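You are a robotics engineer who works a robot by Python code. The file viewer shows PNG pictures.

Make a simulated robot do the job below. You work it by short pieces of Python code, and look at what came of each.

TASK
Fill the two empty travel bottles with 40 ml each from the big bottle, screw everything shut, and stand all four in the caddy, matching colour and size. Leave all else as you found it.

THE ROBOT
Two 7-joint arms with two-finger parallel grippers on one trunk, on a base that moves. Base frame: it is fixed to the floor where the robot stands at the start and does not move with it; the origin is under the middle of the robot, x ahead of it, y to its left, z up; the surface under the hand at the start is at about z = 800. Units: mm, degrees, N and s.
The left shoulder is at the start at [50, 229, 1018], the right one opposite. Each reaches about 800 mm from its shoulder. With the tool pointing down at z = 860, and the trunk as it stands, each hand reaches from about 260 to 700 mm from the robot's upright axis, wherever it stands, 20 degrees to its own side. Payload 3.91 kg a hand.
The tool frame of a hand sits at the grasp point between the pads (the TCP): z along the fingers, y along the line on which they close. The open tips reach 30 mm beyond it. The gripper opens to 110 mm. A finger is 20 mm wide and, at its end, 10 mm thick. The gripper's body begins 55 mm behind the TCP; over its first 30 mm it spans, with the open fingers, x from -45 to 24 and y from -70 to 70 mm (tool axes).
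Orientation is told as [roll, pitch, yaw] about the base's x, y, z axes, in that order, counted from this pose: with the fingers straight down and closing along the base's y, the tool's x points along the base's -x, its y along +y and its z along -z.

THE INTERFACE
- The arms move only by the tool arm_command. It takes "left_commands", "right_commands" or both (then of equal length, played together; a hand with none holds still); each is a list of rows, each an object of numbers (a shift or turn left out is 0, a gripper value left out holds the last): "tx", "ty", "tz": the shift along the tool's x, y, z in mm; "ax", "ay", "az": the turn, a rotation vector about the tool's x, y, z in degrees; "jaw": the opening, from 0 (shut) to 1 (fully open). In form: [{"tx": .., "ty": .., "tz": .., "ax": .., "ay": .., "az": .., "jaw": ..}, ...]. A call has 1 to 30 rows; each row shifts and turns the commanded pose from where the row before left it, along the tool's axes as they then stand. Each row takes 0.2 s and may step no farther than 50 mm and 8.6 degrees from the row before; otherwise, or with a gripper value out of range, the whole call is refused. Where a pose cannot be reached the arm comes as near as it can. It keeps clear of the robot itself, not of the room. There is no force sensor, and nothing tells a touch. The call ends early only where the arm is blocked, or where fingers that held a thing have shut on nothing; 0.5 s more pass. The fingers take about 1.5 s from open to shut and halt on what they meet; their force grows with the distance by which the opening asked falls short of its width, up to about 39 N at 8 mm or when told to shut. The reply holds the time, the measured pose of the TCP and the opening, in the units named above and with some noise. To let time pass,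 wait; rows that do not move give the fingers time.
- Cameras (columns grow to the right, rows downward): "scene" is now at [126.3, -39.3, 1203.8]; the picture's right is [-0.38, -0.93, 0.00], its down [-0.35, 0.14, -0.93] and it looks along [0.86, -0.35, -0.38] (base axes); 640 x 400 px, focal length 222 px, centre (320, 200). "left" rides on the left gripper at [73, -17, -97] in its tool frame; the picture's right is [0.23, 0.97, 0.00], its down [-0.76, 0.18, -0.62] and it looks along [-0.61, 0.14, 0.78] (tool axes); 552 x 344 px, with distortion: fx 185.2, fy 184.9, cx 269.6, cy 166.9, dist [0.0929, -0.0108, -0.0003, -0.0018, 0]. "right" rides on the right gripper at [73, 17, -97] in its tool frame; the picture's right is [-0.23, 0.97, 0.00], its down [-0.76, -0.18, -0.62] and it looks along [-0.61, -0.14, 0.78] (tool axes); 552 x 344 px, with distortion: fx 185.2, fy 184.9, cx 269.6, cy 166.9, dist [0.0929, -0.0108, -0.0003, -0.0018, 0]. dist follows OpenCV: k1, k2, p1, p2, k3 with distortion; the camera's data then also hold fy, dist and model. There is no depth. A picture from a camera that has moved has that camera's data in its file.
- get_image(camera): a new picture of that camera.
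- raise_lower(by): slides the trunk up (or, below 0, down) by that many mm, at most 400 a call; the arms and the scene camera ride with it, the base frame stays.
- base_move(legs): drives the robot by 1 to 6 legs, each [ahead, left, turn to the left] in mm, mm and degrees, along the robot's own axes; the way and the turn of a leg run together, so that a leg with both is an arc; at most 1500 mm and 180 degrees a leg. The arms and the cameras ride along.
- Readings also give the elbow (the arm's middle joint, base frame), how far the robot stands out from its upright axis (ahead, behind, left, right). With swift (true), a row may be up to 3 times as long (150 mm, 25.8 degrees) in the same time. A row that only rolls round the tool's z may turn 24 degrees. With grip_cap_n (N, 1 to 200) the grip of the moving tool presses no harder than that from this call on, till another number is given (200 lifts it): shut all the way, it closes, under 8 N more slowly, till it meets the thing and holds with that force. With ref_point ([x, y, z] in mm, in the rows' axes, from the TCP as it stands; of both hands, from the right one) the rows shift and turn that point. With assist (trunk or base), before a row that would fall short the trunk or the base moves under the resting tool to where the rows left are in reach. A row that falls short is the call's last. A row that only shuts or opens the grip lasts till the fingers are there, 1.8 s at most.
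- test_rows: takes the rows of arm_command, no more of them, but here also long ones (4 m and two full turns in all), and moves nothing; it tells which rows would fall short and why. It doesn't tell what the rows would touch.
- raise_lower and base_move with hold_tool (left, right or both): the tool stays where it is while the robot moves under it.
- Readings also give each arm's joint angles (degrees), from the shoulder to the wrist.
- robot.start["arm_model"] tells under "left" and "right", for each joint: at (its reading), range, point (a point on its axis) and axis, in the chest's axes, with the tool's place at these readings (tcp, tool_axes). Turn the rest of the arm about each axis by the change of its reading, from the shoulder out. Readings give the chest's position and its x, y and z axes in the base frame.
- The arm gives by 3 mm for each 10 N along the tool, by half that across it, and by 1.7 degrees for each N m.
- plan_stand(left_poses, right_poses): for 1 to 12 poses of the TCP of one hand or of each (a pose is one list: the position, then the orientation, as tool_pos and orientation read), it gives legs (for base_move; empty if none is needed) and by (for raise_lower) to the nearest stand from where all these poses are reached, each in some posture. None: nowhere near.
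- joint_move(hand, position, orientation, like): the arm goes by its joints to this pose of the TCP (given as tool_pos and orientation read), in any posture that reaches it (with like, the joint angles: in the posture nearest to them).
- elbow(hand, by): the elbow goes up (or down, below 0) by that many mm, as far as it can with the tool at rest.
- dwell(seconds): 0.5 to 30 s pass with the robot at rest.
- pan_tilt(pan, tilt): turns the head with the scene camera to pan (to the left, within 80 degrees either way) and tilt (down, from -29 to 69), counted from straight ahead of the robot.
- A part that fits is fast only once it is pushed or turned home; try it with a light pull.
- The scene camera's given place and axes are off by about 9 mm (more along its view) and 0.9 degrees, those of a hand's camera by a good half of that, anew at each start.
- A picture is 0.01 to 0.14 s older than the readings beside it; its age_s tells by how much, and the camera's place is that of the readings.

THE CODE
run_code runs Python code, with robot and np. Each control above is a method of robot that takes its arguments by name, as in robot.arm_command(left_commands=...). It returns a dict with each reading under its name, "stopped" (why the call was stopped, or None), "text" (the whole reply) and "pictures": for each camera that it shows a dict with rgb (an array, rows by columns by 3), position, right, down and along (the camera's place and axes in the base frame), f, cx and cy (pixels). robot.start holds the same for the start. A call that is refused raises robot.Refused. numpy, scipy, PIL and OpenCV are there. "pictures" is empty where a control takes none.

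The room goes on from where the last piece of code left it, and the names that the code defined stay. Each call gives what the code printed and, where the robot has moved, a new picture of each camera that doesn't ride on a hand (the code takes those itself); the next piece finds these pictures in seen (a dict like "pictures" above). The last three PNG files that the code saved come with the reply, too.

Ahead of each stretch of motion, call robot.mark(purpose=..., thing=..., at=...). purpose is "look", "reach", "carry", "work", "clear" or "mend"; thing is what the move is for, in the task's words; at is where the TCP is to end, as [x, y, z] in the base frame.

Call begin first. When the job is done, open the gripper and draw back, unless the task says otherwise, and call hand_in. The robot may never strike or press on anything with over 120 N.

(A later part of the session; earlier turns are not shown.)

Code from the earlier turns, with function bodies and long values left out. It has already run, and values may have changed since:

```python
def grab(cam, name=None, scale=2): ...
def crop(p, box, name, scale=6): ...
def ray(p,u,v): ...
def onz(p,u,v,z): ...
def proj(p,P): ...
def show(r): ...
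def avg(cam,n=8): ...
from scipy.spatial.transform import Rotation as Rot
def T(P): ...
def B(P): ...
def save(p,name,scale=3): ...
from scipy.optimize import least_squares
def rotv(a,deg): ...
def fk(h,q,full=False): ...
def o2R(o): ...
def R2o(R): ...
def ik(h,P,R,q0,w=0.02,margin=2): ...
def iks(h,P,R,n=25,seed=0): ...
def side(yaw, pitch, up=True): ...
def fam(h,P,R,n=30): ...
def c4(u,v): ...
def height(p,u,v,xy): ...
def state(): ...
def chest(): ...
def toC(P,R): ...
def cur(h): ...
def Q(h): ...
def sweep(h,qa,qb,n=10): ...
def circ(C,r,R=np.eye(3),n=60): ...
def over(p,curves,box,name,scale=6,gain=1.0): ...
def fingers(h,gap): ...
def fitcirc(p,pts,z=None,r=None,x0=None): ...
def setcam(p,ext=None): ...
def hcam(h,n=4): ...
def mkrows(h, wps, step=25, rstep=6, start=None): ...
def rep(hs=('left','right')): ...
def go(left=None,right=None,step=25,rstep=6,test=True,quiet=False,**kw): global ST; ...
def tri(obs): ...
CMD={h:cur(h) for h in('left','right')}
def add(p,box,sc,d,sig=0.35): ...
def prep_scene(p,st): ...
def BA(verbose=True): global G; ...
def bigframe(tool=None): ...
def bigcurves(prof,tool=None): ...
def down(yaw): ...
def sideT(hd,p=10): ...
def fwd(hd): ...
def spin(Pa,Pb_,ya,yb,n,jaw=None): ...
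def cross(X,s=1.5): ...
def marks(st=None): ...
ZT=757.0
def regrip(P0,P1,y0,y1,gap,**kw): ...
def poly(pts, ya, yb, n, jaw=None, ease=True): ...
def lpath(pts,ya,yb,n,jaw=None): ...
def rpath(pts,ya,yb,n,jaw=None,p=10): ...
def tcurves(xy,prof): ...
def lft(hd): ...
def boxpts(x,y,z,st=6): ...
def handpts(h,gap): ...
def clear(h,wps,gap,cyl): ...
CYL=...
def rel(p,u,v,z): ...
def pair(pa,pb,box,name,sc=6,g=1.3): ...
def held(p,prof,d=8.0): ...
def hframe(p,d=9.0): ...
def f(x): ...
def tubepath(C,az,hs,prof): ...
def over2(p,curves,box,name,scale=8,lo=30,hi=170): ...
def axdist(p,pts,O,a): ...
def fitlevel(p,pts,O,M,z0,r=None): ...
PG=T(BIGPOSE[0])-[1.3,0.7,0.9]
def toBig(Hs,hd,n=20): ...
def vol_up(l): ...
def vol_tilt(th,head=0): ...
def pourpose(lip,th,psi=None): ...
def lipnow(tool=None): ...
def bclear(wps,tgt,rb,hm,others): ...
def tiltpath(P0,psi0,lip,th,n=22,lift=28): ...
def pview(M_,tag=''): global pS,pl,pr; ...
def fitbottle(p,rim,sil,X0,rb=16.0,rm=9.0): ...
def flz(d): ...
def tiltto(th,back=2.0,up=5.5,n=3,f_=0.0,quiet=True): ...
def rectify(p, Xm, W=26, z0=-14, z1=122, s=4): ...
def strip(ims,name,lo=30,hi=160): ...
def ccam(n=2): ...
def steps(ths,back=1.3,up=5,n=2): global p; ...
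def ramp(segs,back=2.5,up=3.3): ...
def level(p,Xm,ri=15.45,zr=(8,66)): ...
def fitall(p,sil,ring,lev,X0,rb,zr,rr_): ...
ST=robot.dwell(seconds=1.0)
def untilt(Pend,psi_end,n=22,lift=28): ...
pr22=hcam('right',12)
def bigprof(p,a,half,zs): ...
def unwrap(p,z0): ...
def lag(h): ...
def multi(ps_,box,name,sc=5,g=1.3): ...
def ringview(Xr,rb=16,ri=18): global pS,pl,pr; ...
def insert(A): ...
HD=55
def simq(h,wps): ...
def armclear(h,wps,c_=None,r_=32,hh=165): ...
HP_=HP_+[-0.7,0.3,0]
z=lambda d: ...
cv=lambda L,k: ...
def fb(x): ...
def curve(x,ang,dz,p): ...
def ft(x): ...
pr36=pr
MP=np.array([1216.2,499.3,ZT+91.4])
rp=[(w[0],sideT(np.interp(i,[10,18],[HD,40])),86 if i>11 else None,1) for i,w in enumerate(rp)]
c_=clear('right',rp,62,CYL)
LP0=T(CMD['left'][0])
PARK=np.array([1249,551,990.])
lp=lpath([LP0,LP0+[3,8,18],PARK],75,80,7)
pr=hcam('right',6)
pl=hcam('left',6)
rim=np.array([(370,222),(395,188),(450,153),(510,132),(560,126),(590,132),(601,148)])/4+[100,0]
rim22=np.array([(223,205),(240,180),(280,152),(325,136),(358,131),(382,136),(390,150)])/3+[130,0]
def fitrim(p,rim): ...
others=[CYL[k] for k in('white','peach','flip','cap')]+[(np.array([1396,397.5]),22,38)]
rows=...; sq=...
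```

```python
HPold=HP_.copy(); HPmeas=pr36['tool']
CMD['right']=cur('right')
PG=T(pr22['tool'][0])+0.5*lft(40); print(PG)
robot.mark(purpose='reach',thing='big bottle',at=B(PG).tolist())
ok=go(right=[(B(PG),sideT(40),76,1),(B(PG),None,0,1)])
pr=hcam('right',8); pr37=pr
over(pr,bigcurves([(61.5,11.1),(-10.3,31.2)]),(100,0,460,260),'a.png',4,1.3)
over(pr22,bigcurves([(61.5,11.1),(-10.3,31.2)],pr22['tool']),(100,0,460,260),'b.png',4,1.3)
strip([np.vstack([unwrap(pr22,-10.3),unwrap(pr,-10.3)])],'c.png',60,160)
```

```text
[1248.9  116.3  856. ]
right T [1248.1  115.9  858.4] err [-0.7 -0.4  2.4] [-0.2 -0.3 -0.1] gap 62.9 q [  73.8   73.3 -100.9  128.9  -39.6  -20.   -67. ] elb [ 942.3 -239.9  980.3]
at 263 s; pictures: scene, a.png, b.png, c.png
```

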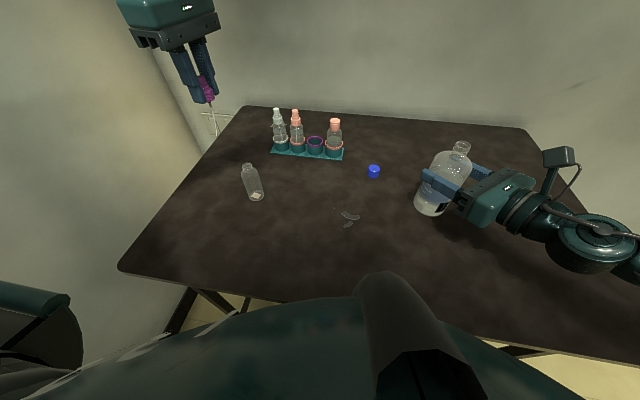

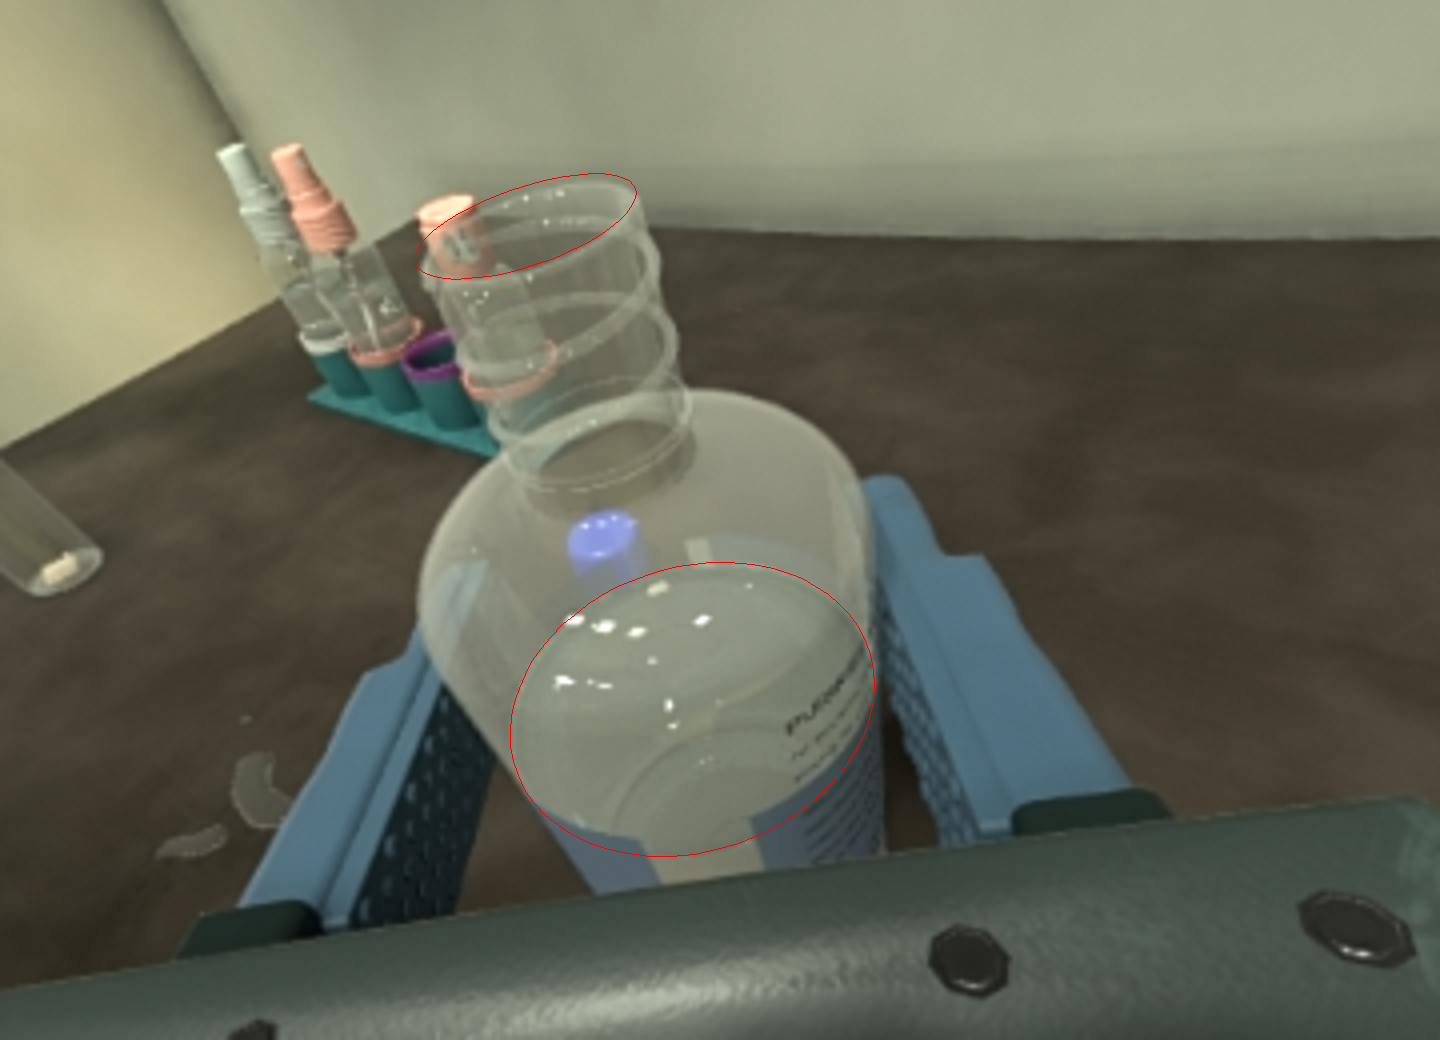

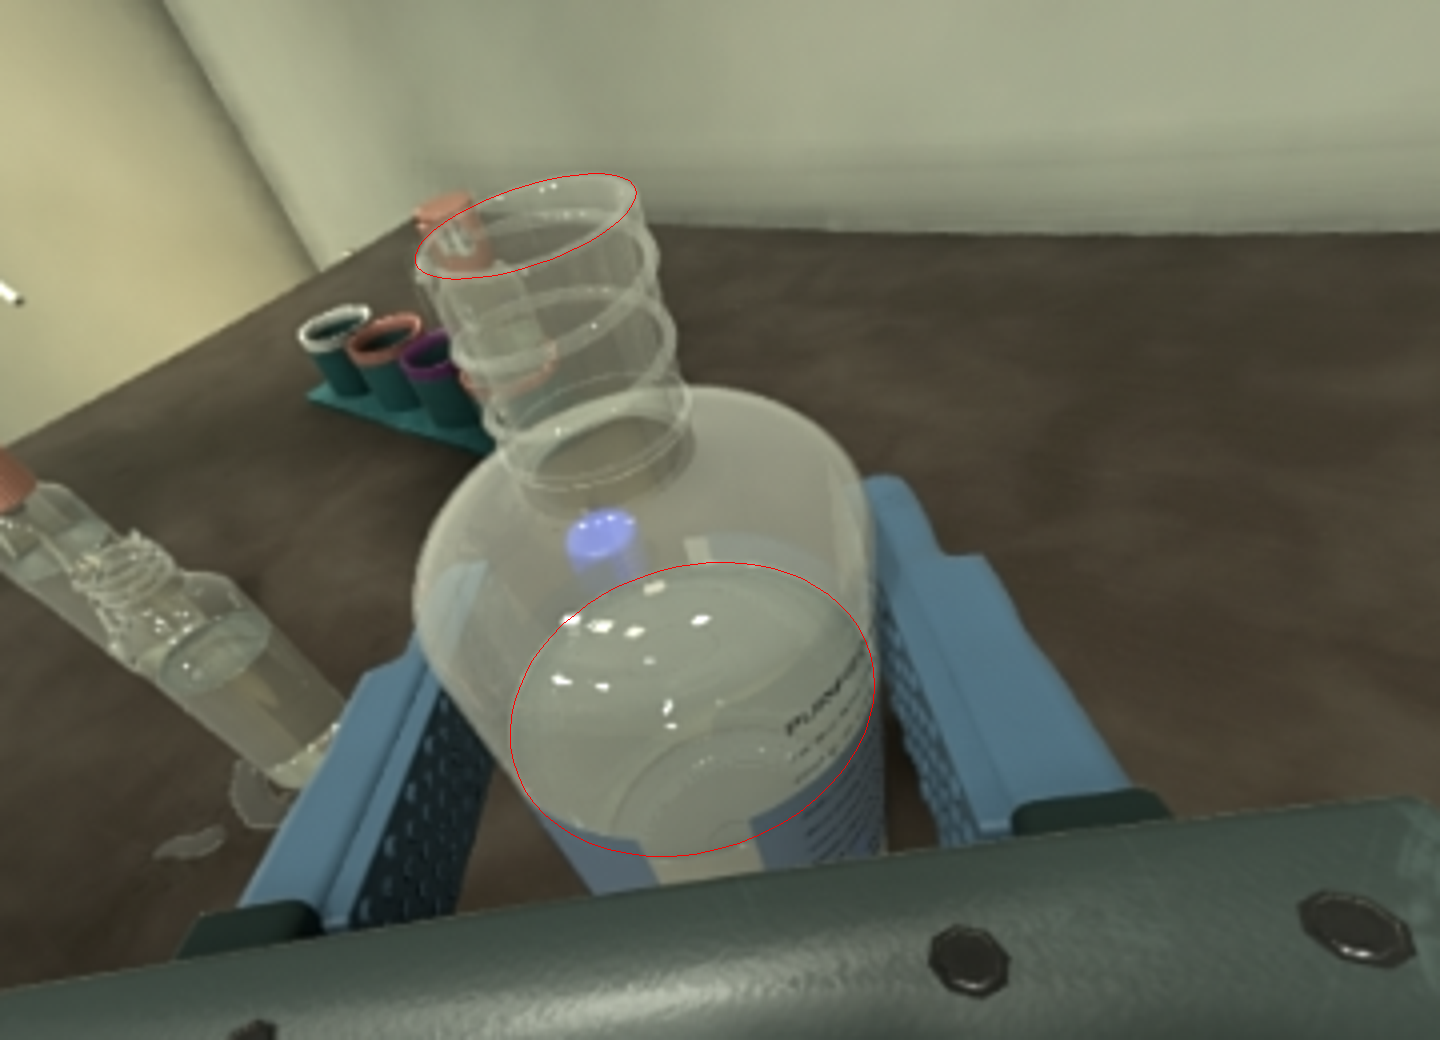

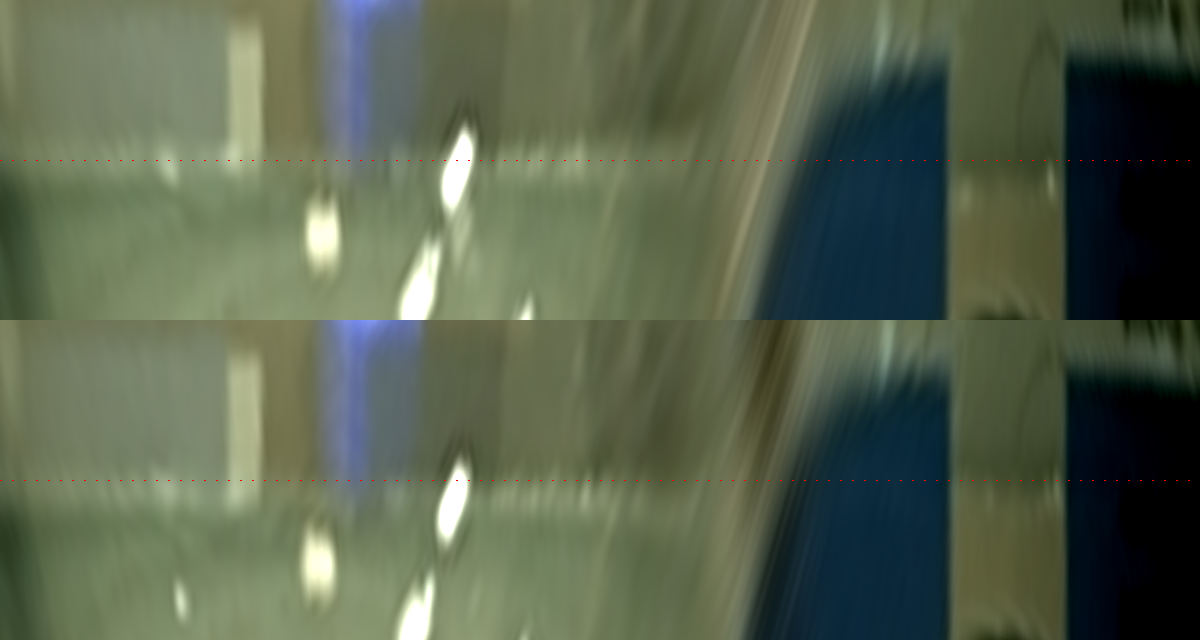

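```python
LIP=np.array([6.0,11.0,61.0]); BO=np.array([6.0,0,-0.5]); PSI=42
def tiltpath(P0,psi0,lip,th,n=26,lift=30):
    P1,_=pourpose(lip,th); out=[]
    for i in range(1,n+1):
        t=i/n; sm=lambda x:(1-np.cos(np.pi*np.clip(x,0,1)))/2; a=sm((t-0.06)/0.94); b=sm((t-0.27)/0.73)
        P=P0+(P1-P0)*a+np.array([0,0,lift*np.sin(np.pi*t**0.7)**1.3*(1-0.2*t)])
        out.append((P,pourpose(lip,th*b,psi0+(PSI-psi0)*a)[1],None,1))
    return out
l1=MP-10*lft(PSI)+[0,0,14]
wp=tiltpath(B(PG),40,l1,71,28)
bc=np.array(bclear(wp,MP,17.3,91.4,others)); print(bc.T)
if bc[:,2].min()>25 and bc[:,1].min()>10:
    robot.mark(purpose='carry',thing='big bottle',at=wp[-1][0].tolist())
    ok=go(right=wp); print(ok,lipnow(),lipnow(CMD['right']))
    pview(MP); p=ccam(8); pr38=p
    over(p,bigcurves([(61.5,11.1)],CMD['right'])+[circ(B(MP),9),circ(B([MP[0],MP[1],ZT+2]),17.2)],(40,20,340,300),'b.png',4,1.3)
```

```text
[[  7  12  16  20  23  25  26  27  27  27  25  24  22  20  19  18  18  19
   20  22  25  27  30  32  34  35  35  35]
 [332 332 330 326 319 311 300 288 275 260 245 228 211 192 173 152 133 114
   96  80  66  53  43  32  24  18  15  13]
 [ 99  99  98  94  89  82  74  65  56  47  38  30  24  22  23  28  36  45
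   49  42  38  36  36  37  36  35  35  34]]
at 263 s; pictures: none, as the robot has not moved
```

```python
def tiltpath(P0,psi0,lip,th,n=26,lift=30):
    P1,_=pourpose(lip,th); out=[]
    for i in range(1,n+1):
        t=i/n; sm=lambda x:(1-np.cos(np.pi*np.clip(x,0,1)))/2; a=sm((t-0.06)/0.94); b=sm((t-0.27)/0.73)
        P=P0+(P1-P0)*a+B([-12*np.sin(np.pi*a),0,lift*abs(np.sin(np.pi*t**0.7))**1.3*(1-0.2*t)])
        out.append((P,pourpose(lip,th*b,psi0+(PSI-psi0)*a)[1],None,1))
    return out
wp=tiltpath(B(PG),40,l1,71,28)
bc=np.array(bclear(wp,MP,17.3,91.4,others)); print(bc.min(0))
if bc[:,2].min()>25 and bc[:,1].min()>10:
    robot.mark(purpose='carry',thing='big bottle',at=wp[-1][0].tolist())
    ok=go(right=wp); print(ok,lipnow(),lipnow(CMD['right']))
    pview(MP); p=ccam(8); pr38=p
    over(p,bigcurves([(61.5,11.1)],CMD['right'])+[circ(B(MP),9),circ(B([MP[0],MP[1],ZT+2]),17.2)],(40,20,340,300),'b.png',4,1.3)
```

```text
[ 7 13 31]
right T [1258.6  442.7  853.6] err [-0.8  0.3  0.7] [-0.1 -0.2 -0.2] gap 62.9 q [  90.6   -2.8 -120.   101.6  -11.6  -73.9 -131.7] elb [1150.2   85.9 1012.4]
True (array([1222.2,  492.3,  862.8]), np.float64(71.21829397341625)) (array([1222.9,  491.9,  862.4]), np.float64(70.99999999999999))
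at 269 s; pictures: scene, a.png, c.png, b.png
```

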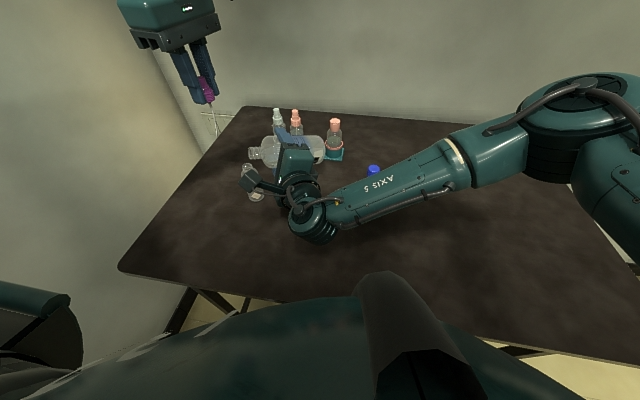

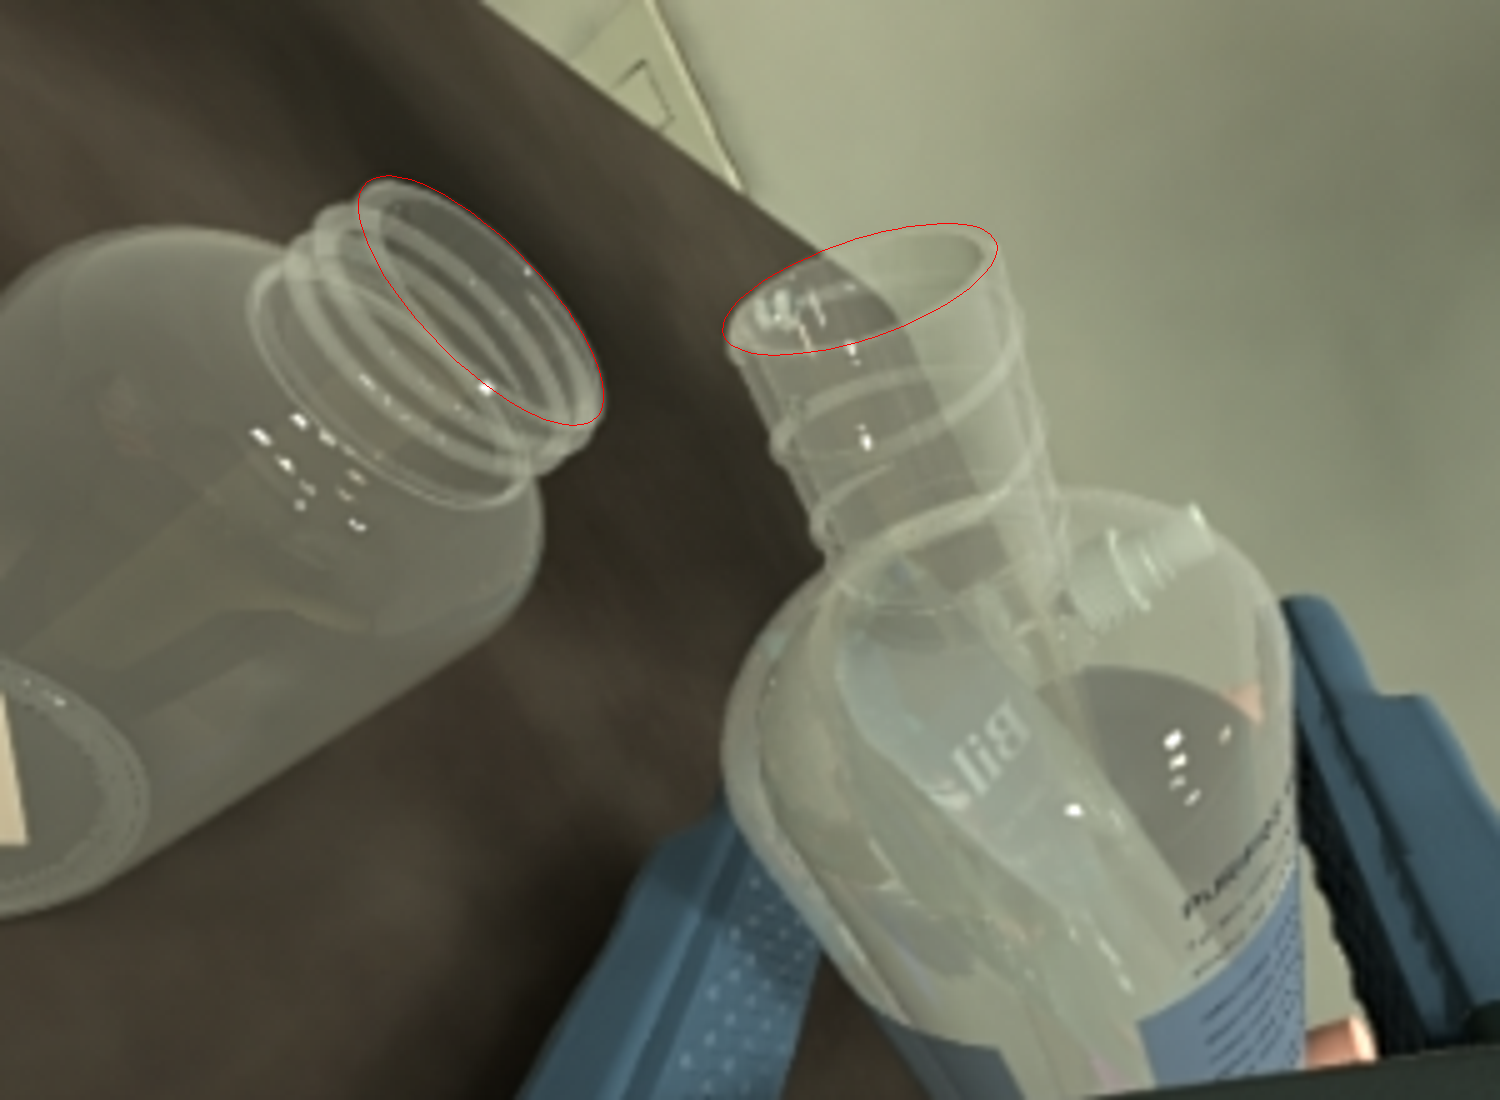

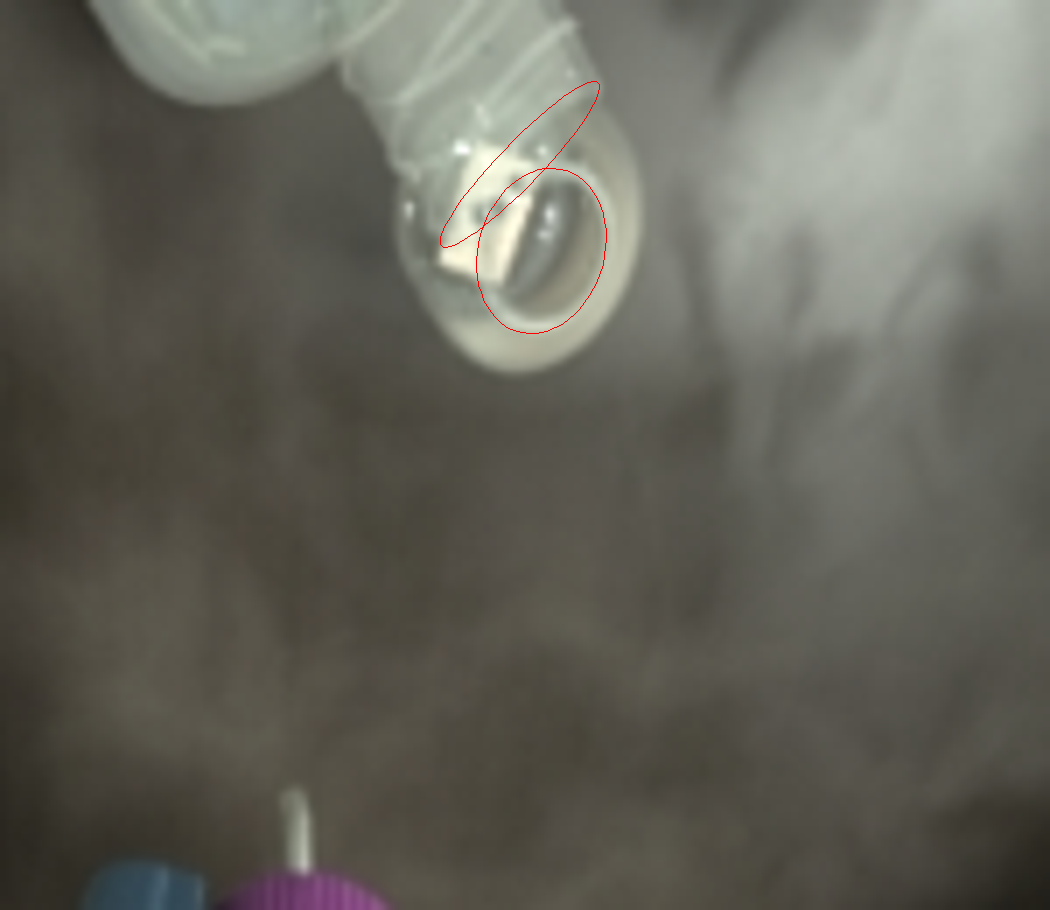

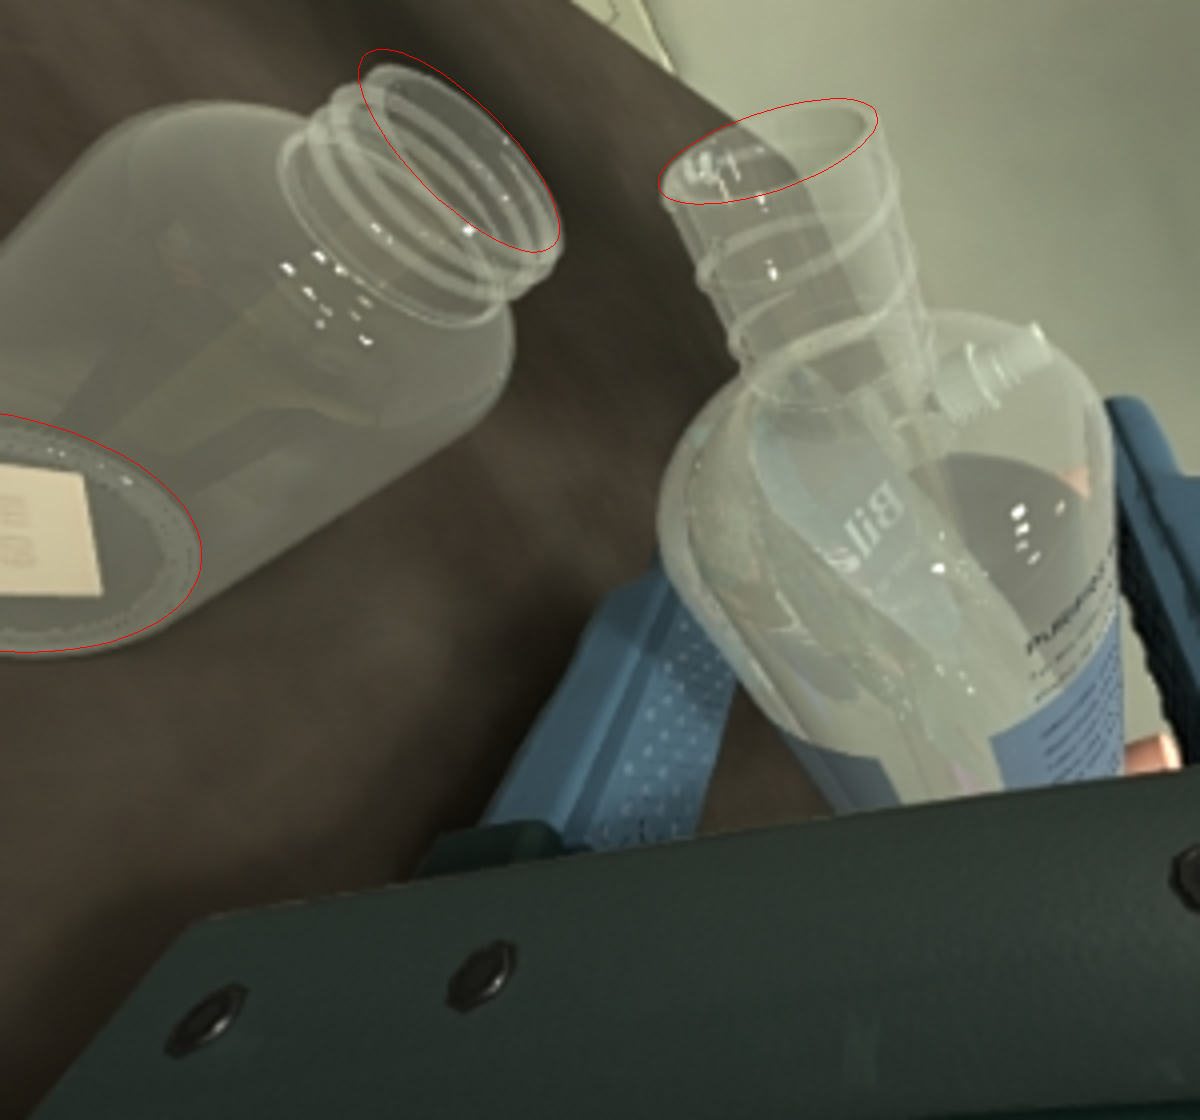

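```python
rim=np.array([(360,205),(372,184),(395,180),(450,206),(500,246),(550,300),(590,362),(604,405),(590,425)])/5+[60,0]
sil=np.vstack([np.array([(470,647),(300,755),(130,868)])/5+[60,0],np.array([(0,245),(60,182)])/4+[40,20]])
for rb in (17.0,17.2,17.4):
    X,e=fitbottle(pr38,rim,sil,MP,rb=rb,rm=8.9); print(rb,X,flz(X-MP),e)
X,e=fitbottle(pr38,rim,sil,MP,rb=17.2,rm=8.9)
Xe=MP+(lipnow(CMD['right'])[0]-lipnow()[0]); print(Xe,flz(Xe-MP))
if np.linalg.norm(X-Xe)<2:
    MC=(X+Xe)/2; print(MC)
    robot.mark(purpose='work',thing='big bottle, pouring into the purple travel bottle',at=pourpose(MC,85)[0].tolist())
    tiltto(78,back=2.5,up=3.8,n=7,quiet=False); print(lipnow(),lipnow(CMD['right']))
    pview(MP); p=ccam(8); pr39=p
    over(p,bigcurves([(61.5,11.1)],CMD['right'])+[circ(B(MC),8.9),circ(B([MC[0],MC[1],ZT+2]),17.2)],(60,20,320,200),'b.png',5,1.3)
```

```text
17.0 [1216.2  498.2  848. ] [-0.7 -0.8 -0.4] 0.6690352324940889
17.2 [1216.7  498.6  847.7] [-0.  -0.8 -0.7] 0.7053099629445925
17.4 [1217.3  499.1  847.3] [ 0.7 -0.9 -1.1] 0.9003996537530108
[1216.9  498.8  848. ] [ 0.2 -0.8 -0.4]
[1216.8  498.7  847.8]
right T [1254.9  448.2  849.3] err [-0.6  1.4 -0.4] [-0.  -0.  -0.2] gap 62.9 q [  91.5   -5.2 -122.1  100.7  -11.5  -75.9 -135.8] elb [1149.6   95.3 1017.1]
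(array([1218. ,  498.4,  851.2]), np.float64(78.01720606124289)) (array([1218.5,  496.9,  851.6]), np.float64(78.0))
at 272 s; pictures: scene, a.png, c.png, b.png
```

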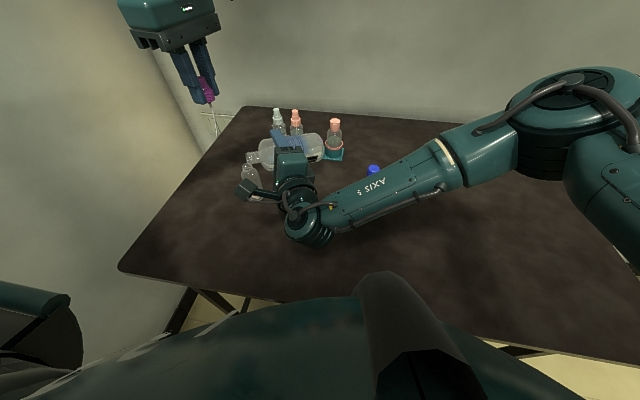

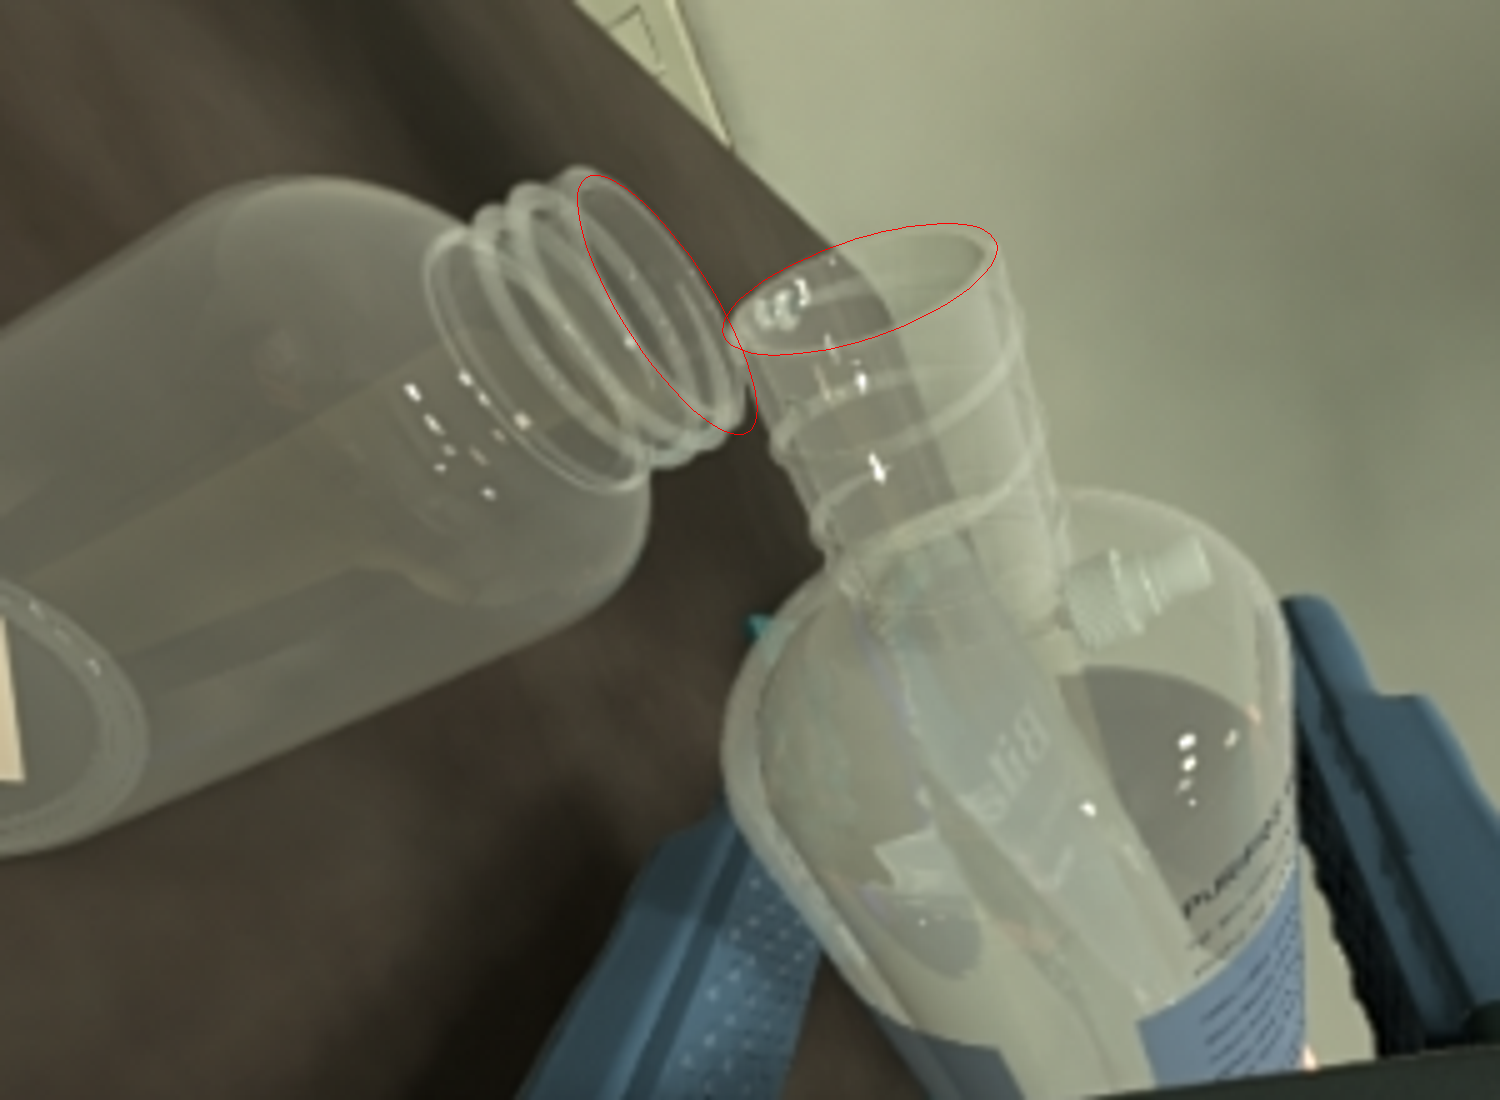

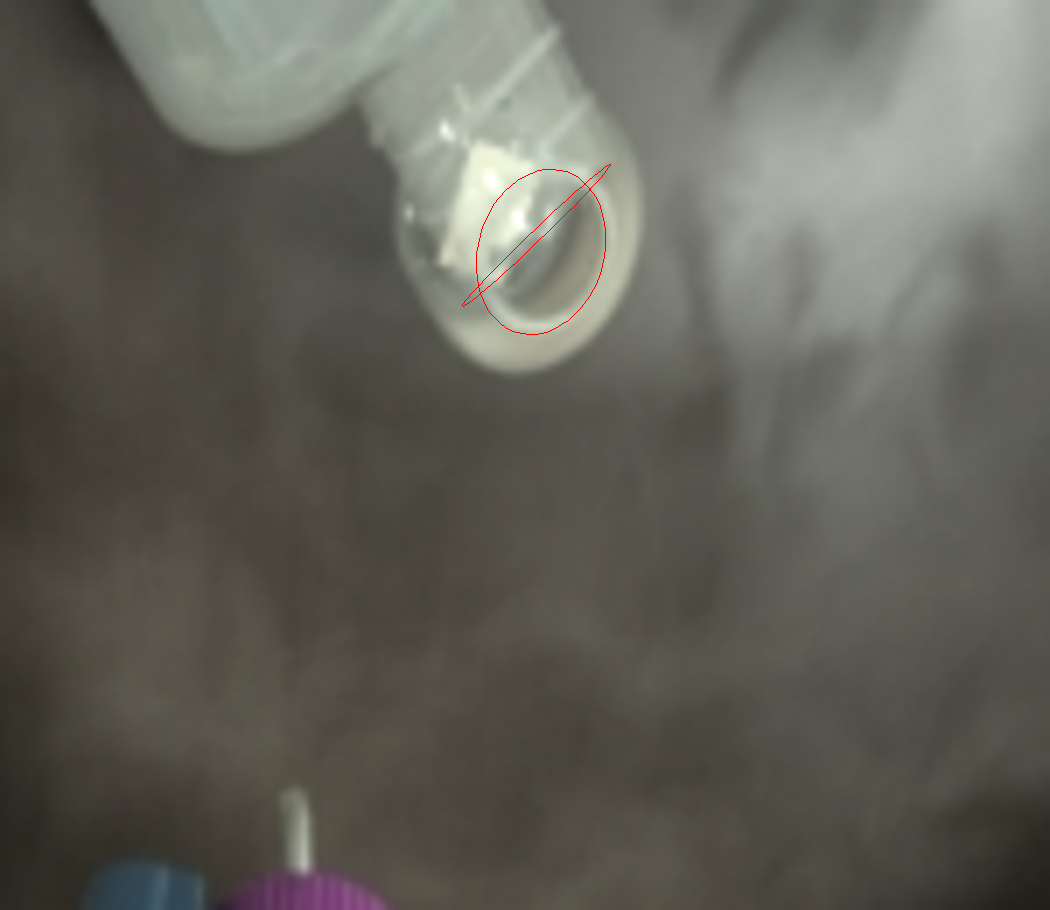

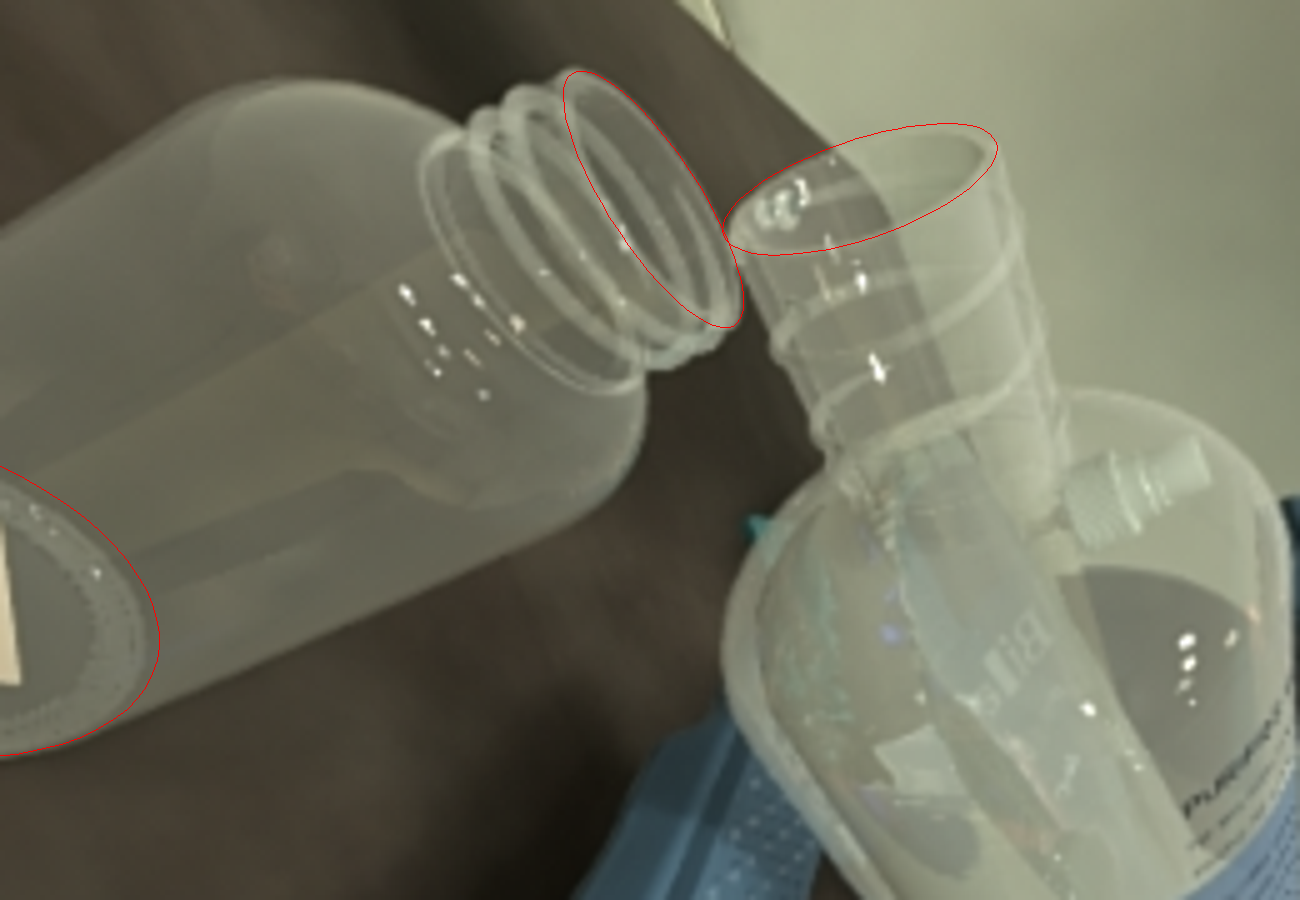

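```python
LOG=[]; ims=[]
def pourseg(segs,back=2.7,up=3.3):
    global p
    ramp(segs,back=back,up=up); p=ccam(1); th=segs[-1][0]; lv=level(p,MC,ri=16.65,zr=(2,66)); LOG.append((th,p,lv)); ims.append(rectify(p,MC,s=6)); print(th,ST['t'],round(lipnow()[1],2),lv)
    return lv
pourseg([(80.4,6),(80.8,8)])
pourseg([(81.5,28)])
pourseg([(82.2,30)])
strip(ims,'b.png'); over(p,[circ(B(MC),8.9)],(60,20,320,200),'a.png',5,1.3)
pl=hcam('left',2); over(pl,[],(230,0,380,130),'c.png',7,1.3)
```

```text
80.8 275.3 80.96 [np.float64(7.5), np.float64(29.5)]
81.5 281.3 81.39 [np.float64(45.75), np.float64(33.75)]
82.2 287.6 82.26 [np.float64(3.75), np.float64(38.25)]
at 289 s; pictures: scene, b.png, a.png, c.png
```

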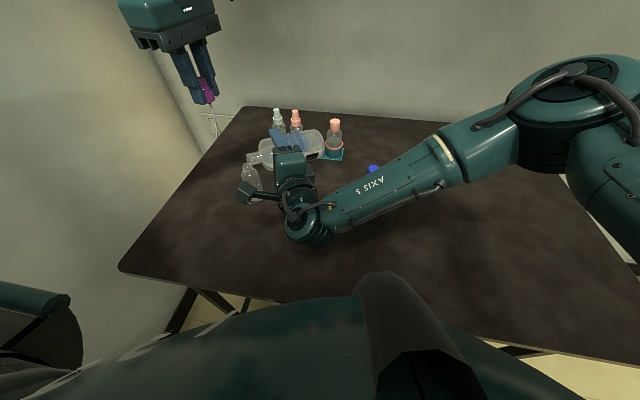

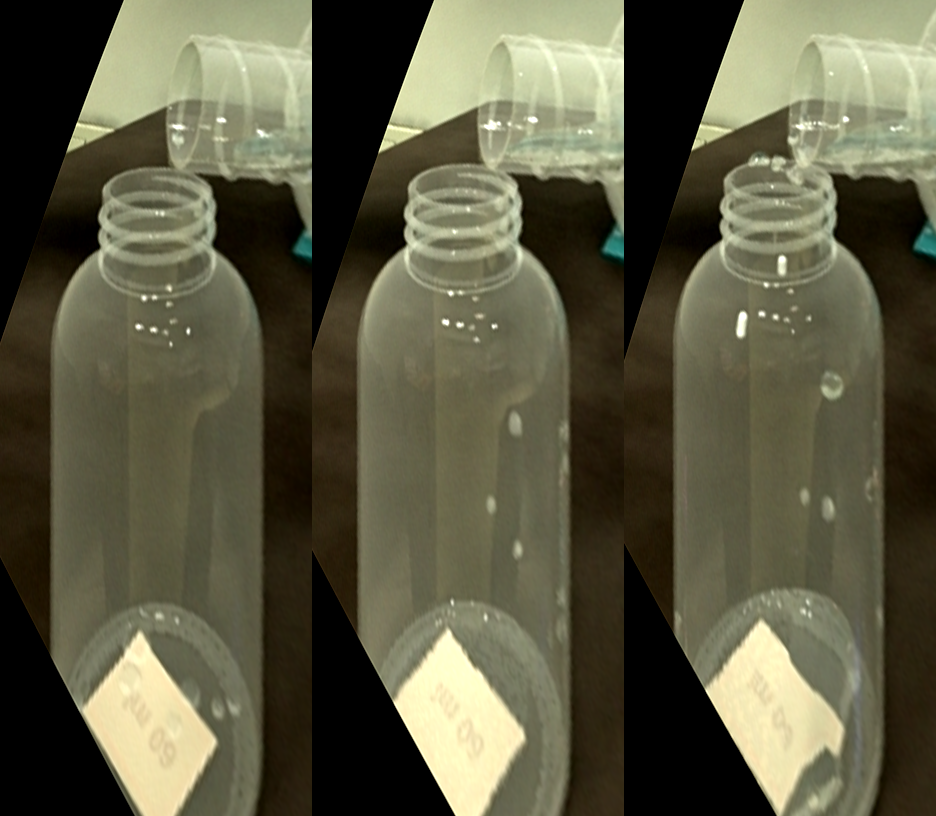

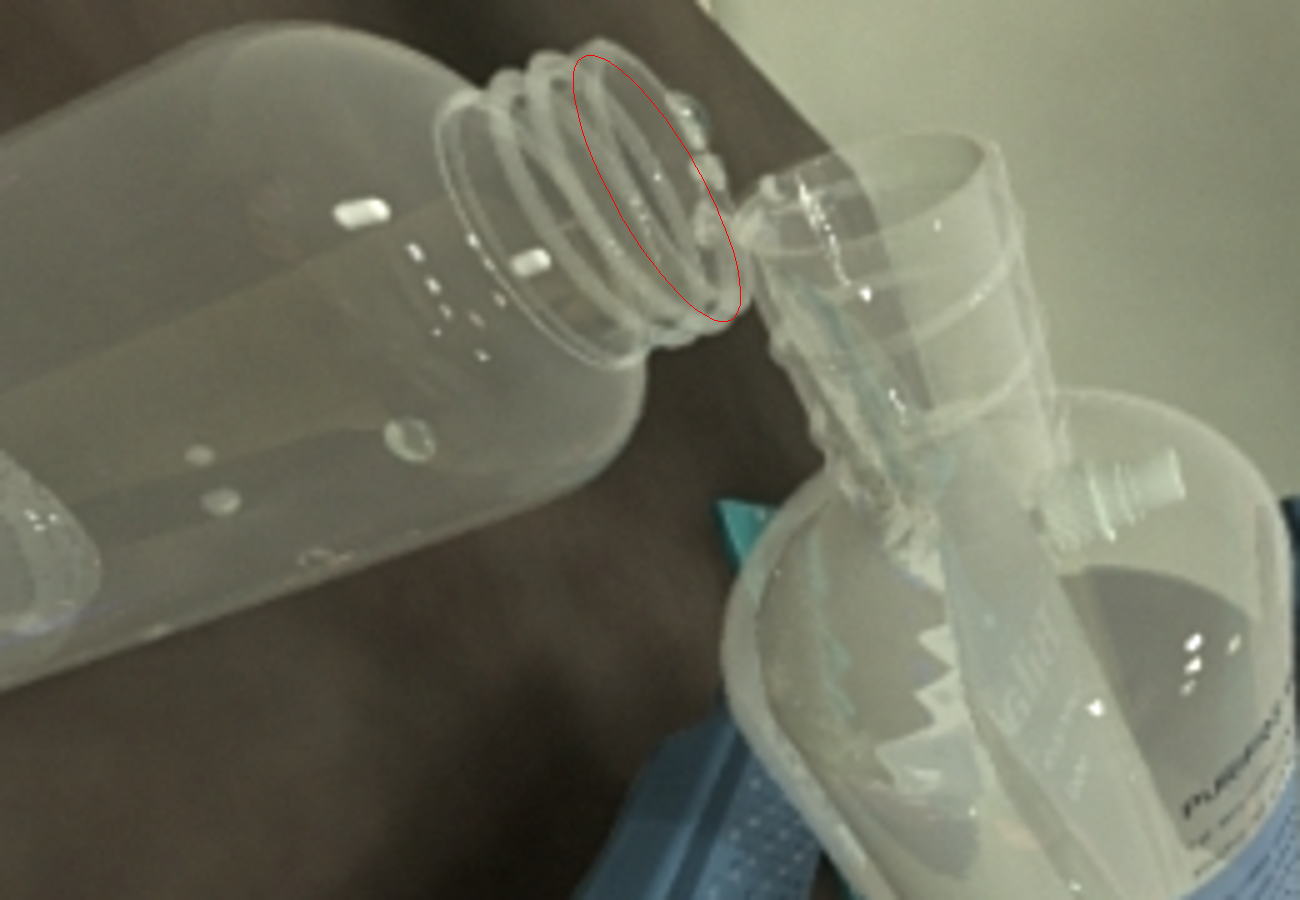

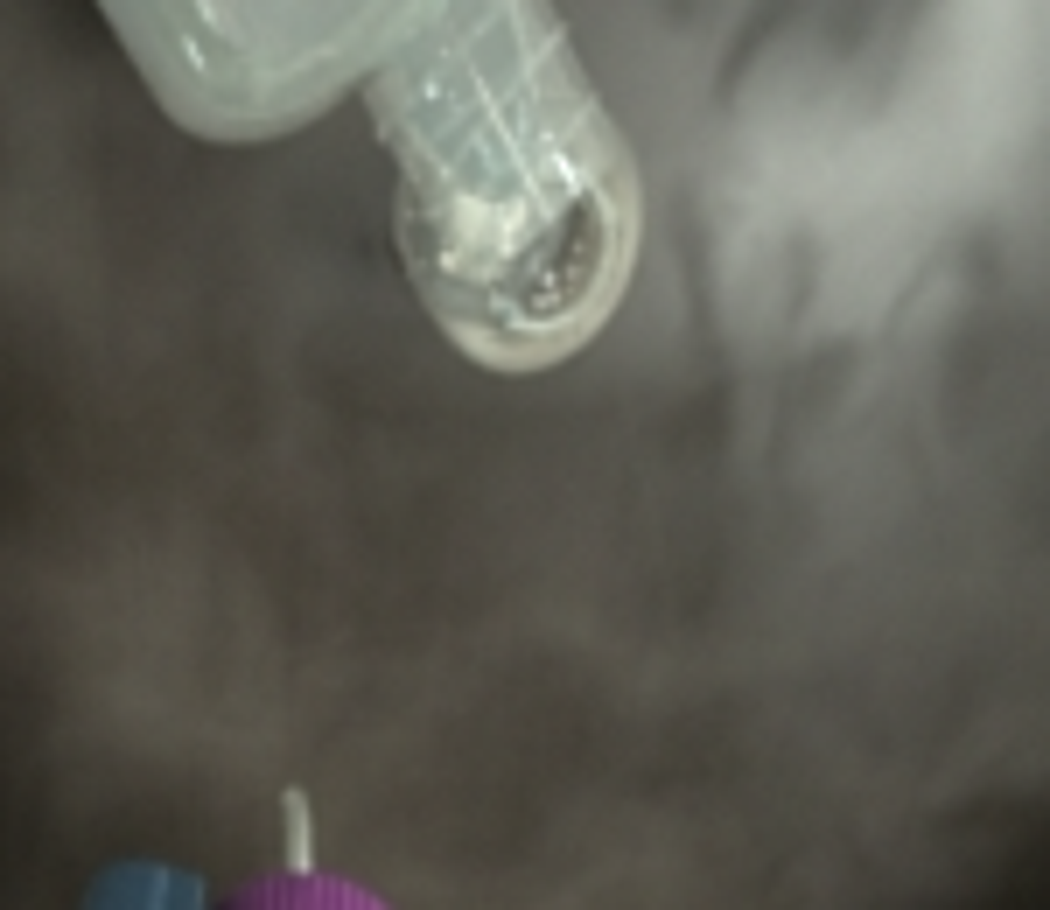

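```python
pl39=pl
p=ccam(3); pr40=p; pl=hcam('left',3); pl40=pl; print(lipnow(),lipnow(CMD['right']),flz(lipnow()[0]-lipnow(CMD['right'])[0]),level(p,MC,ri=16.65,zr=(2,66)))
over2(p,[],(60,15,270,170),'a.png',7,30,170)
over2(pl,[],(270,0,335,60),'b.png',16,60,210)
over2(pl,bigcurves([(61.5,11.1),(45,11.1)],CMD['right'])+[circ(B(MC),8.9)]+cross(B(lipnow(CMD['right'])[0])),(270,0,335,60),'c.png',16,60,210)
```

```text
(array([1217.4,  497.5,  850.8]), np.float64(82.2556761255075)) (array([1218.6,  496.7,  851.1]), np.float64(82.19999999999997)) [-0.4  1.4 -0.3] [np.float64(8.0), np.float64(34.5)]
at 292 s; pictures: a.png, b.png, c.png
```

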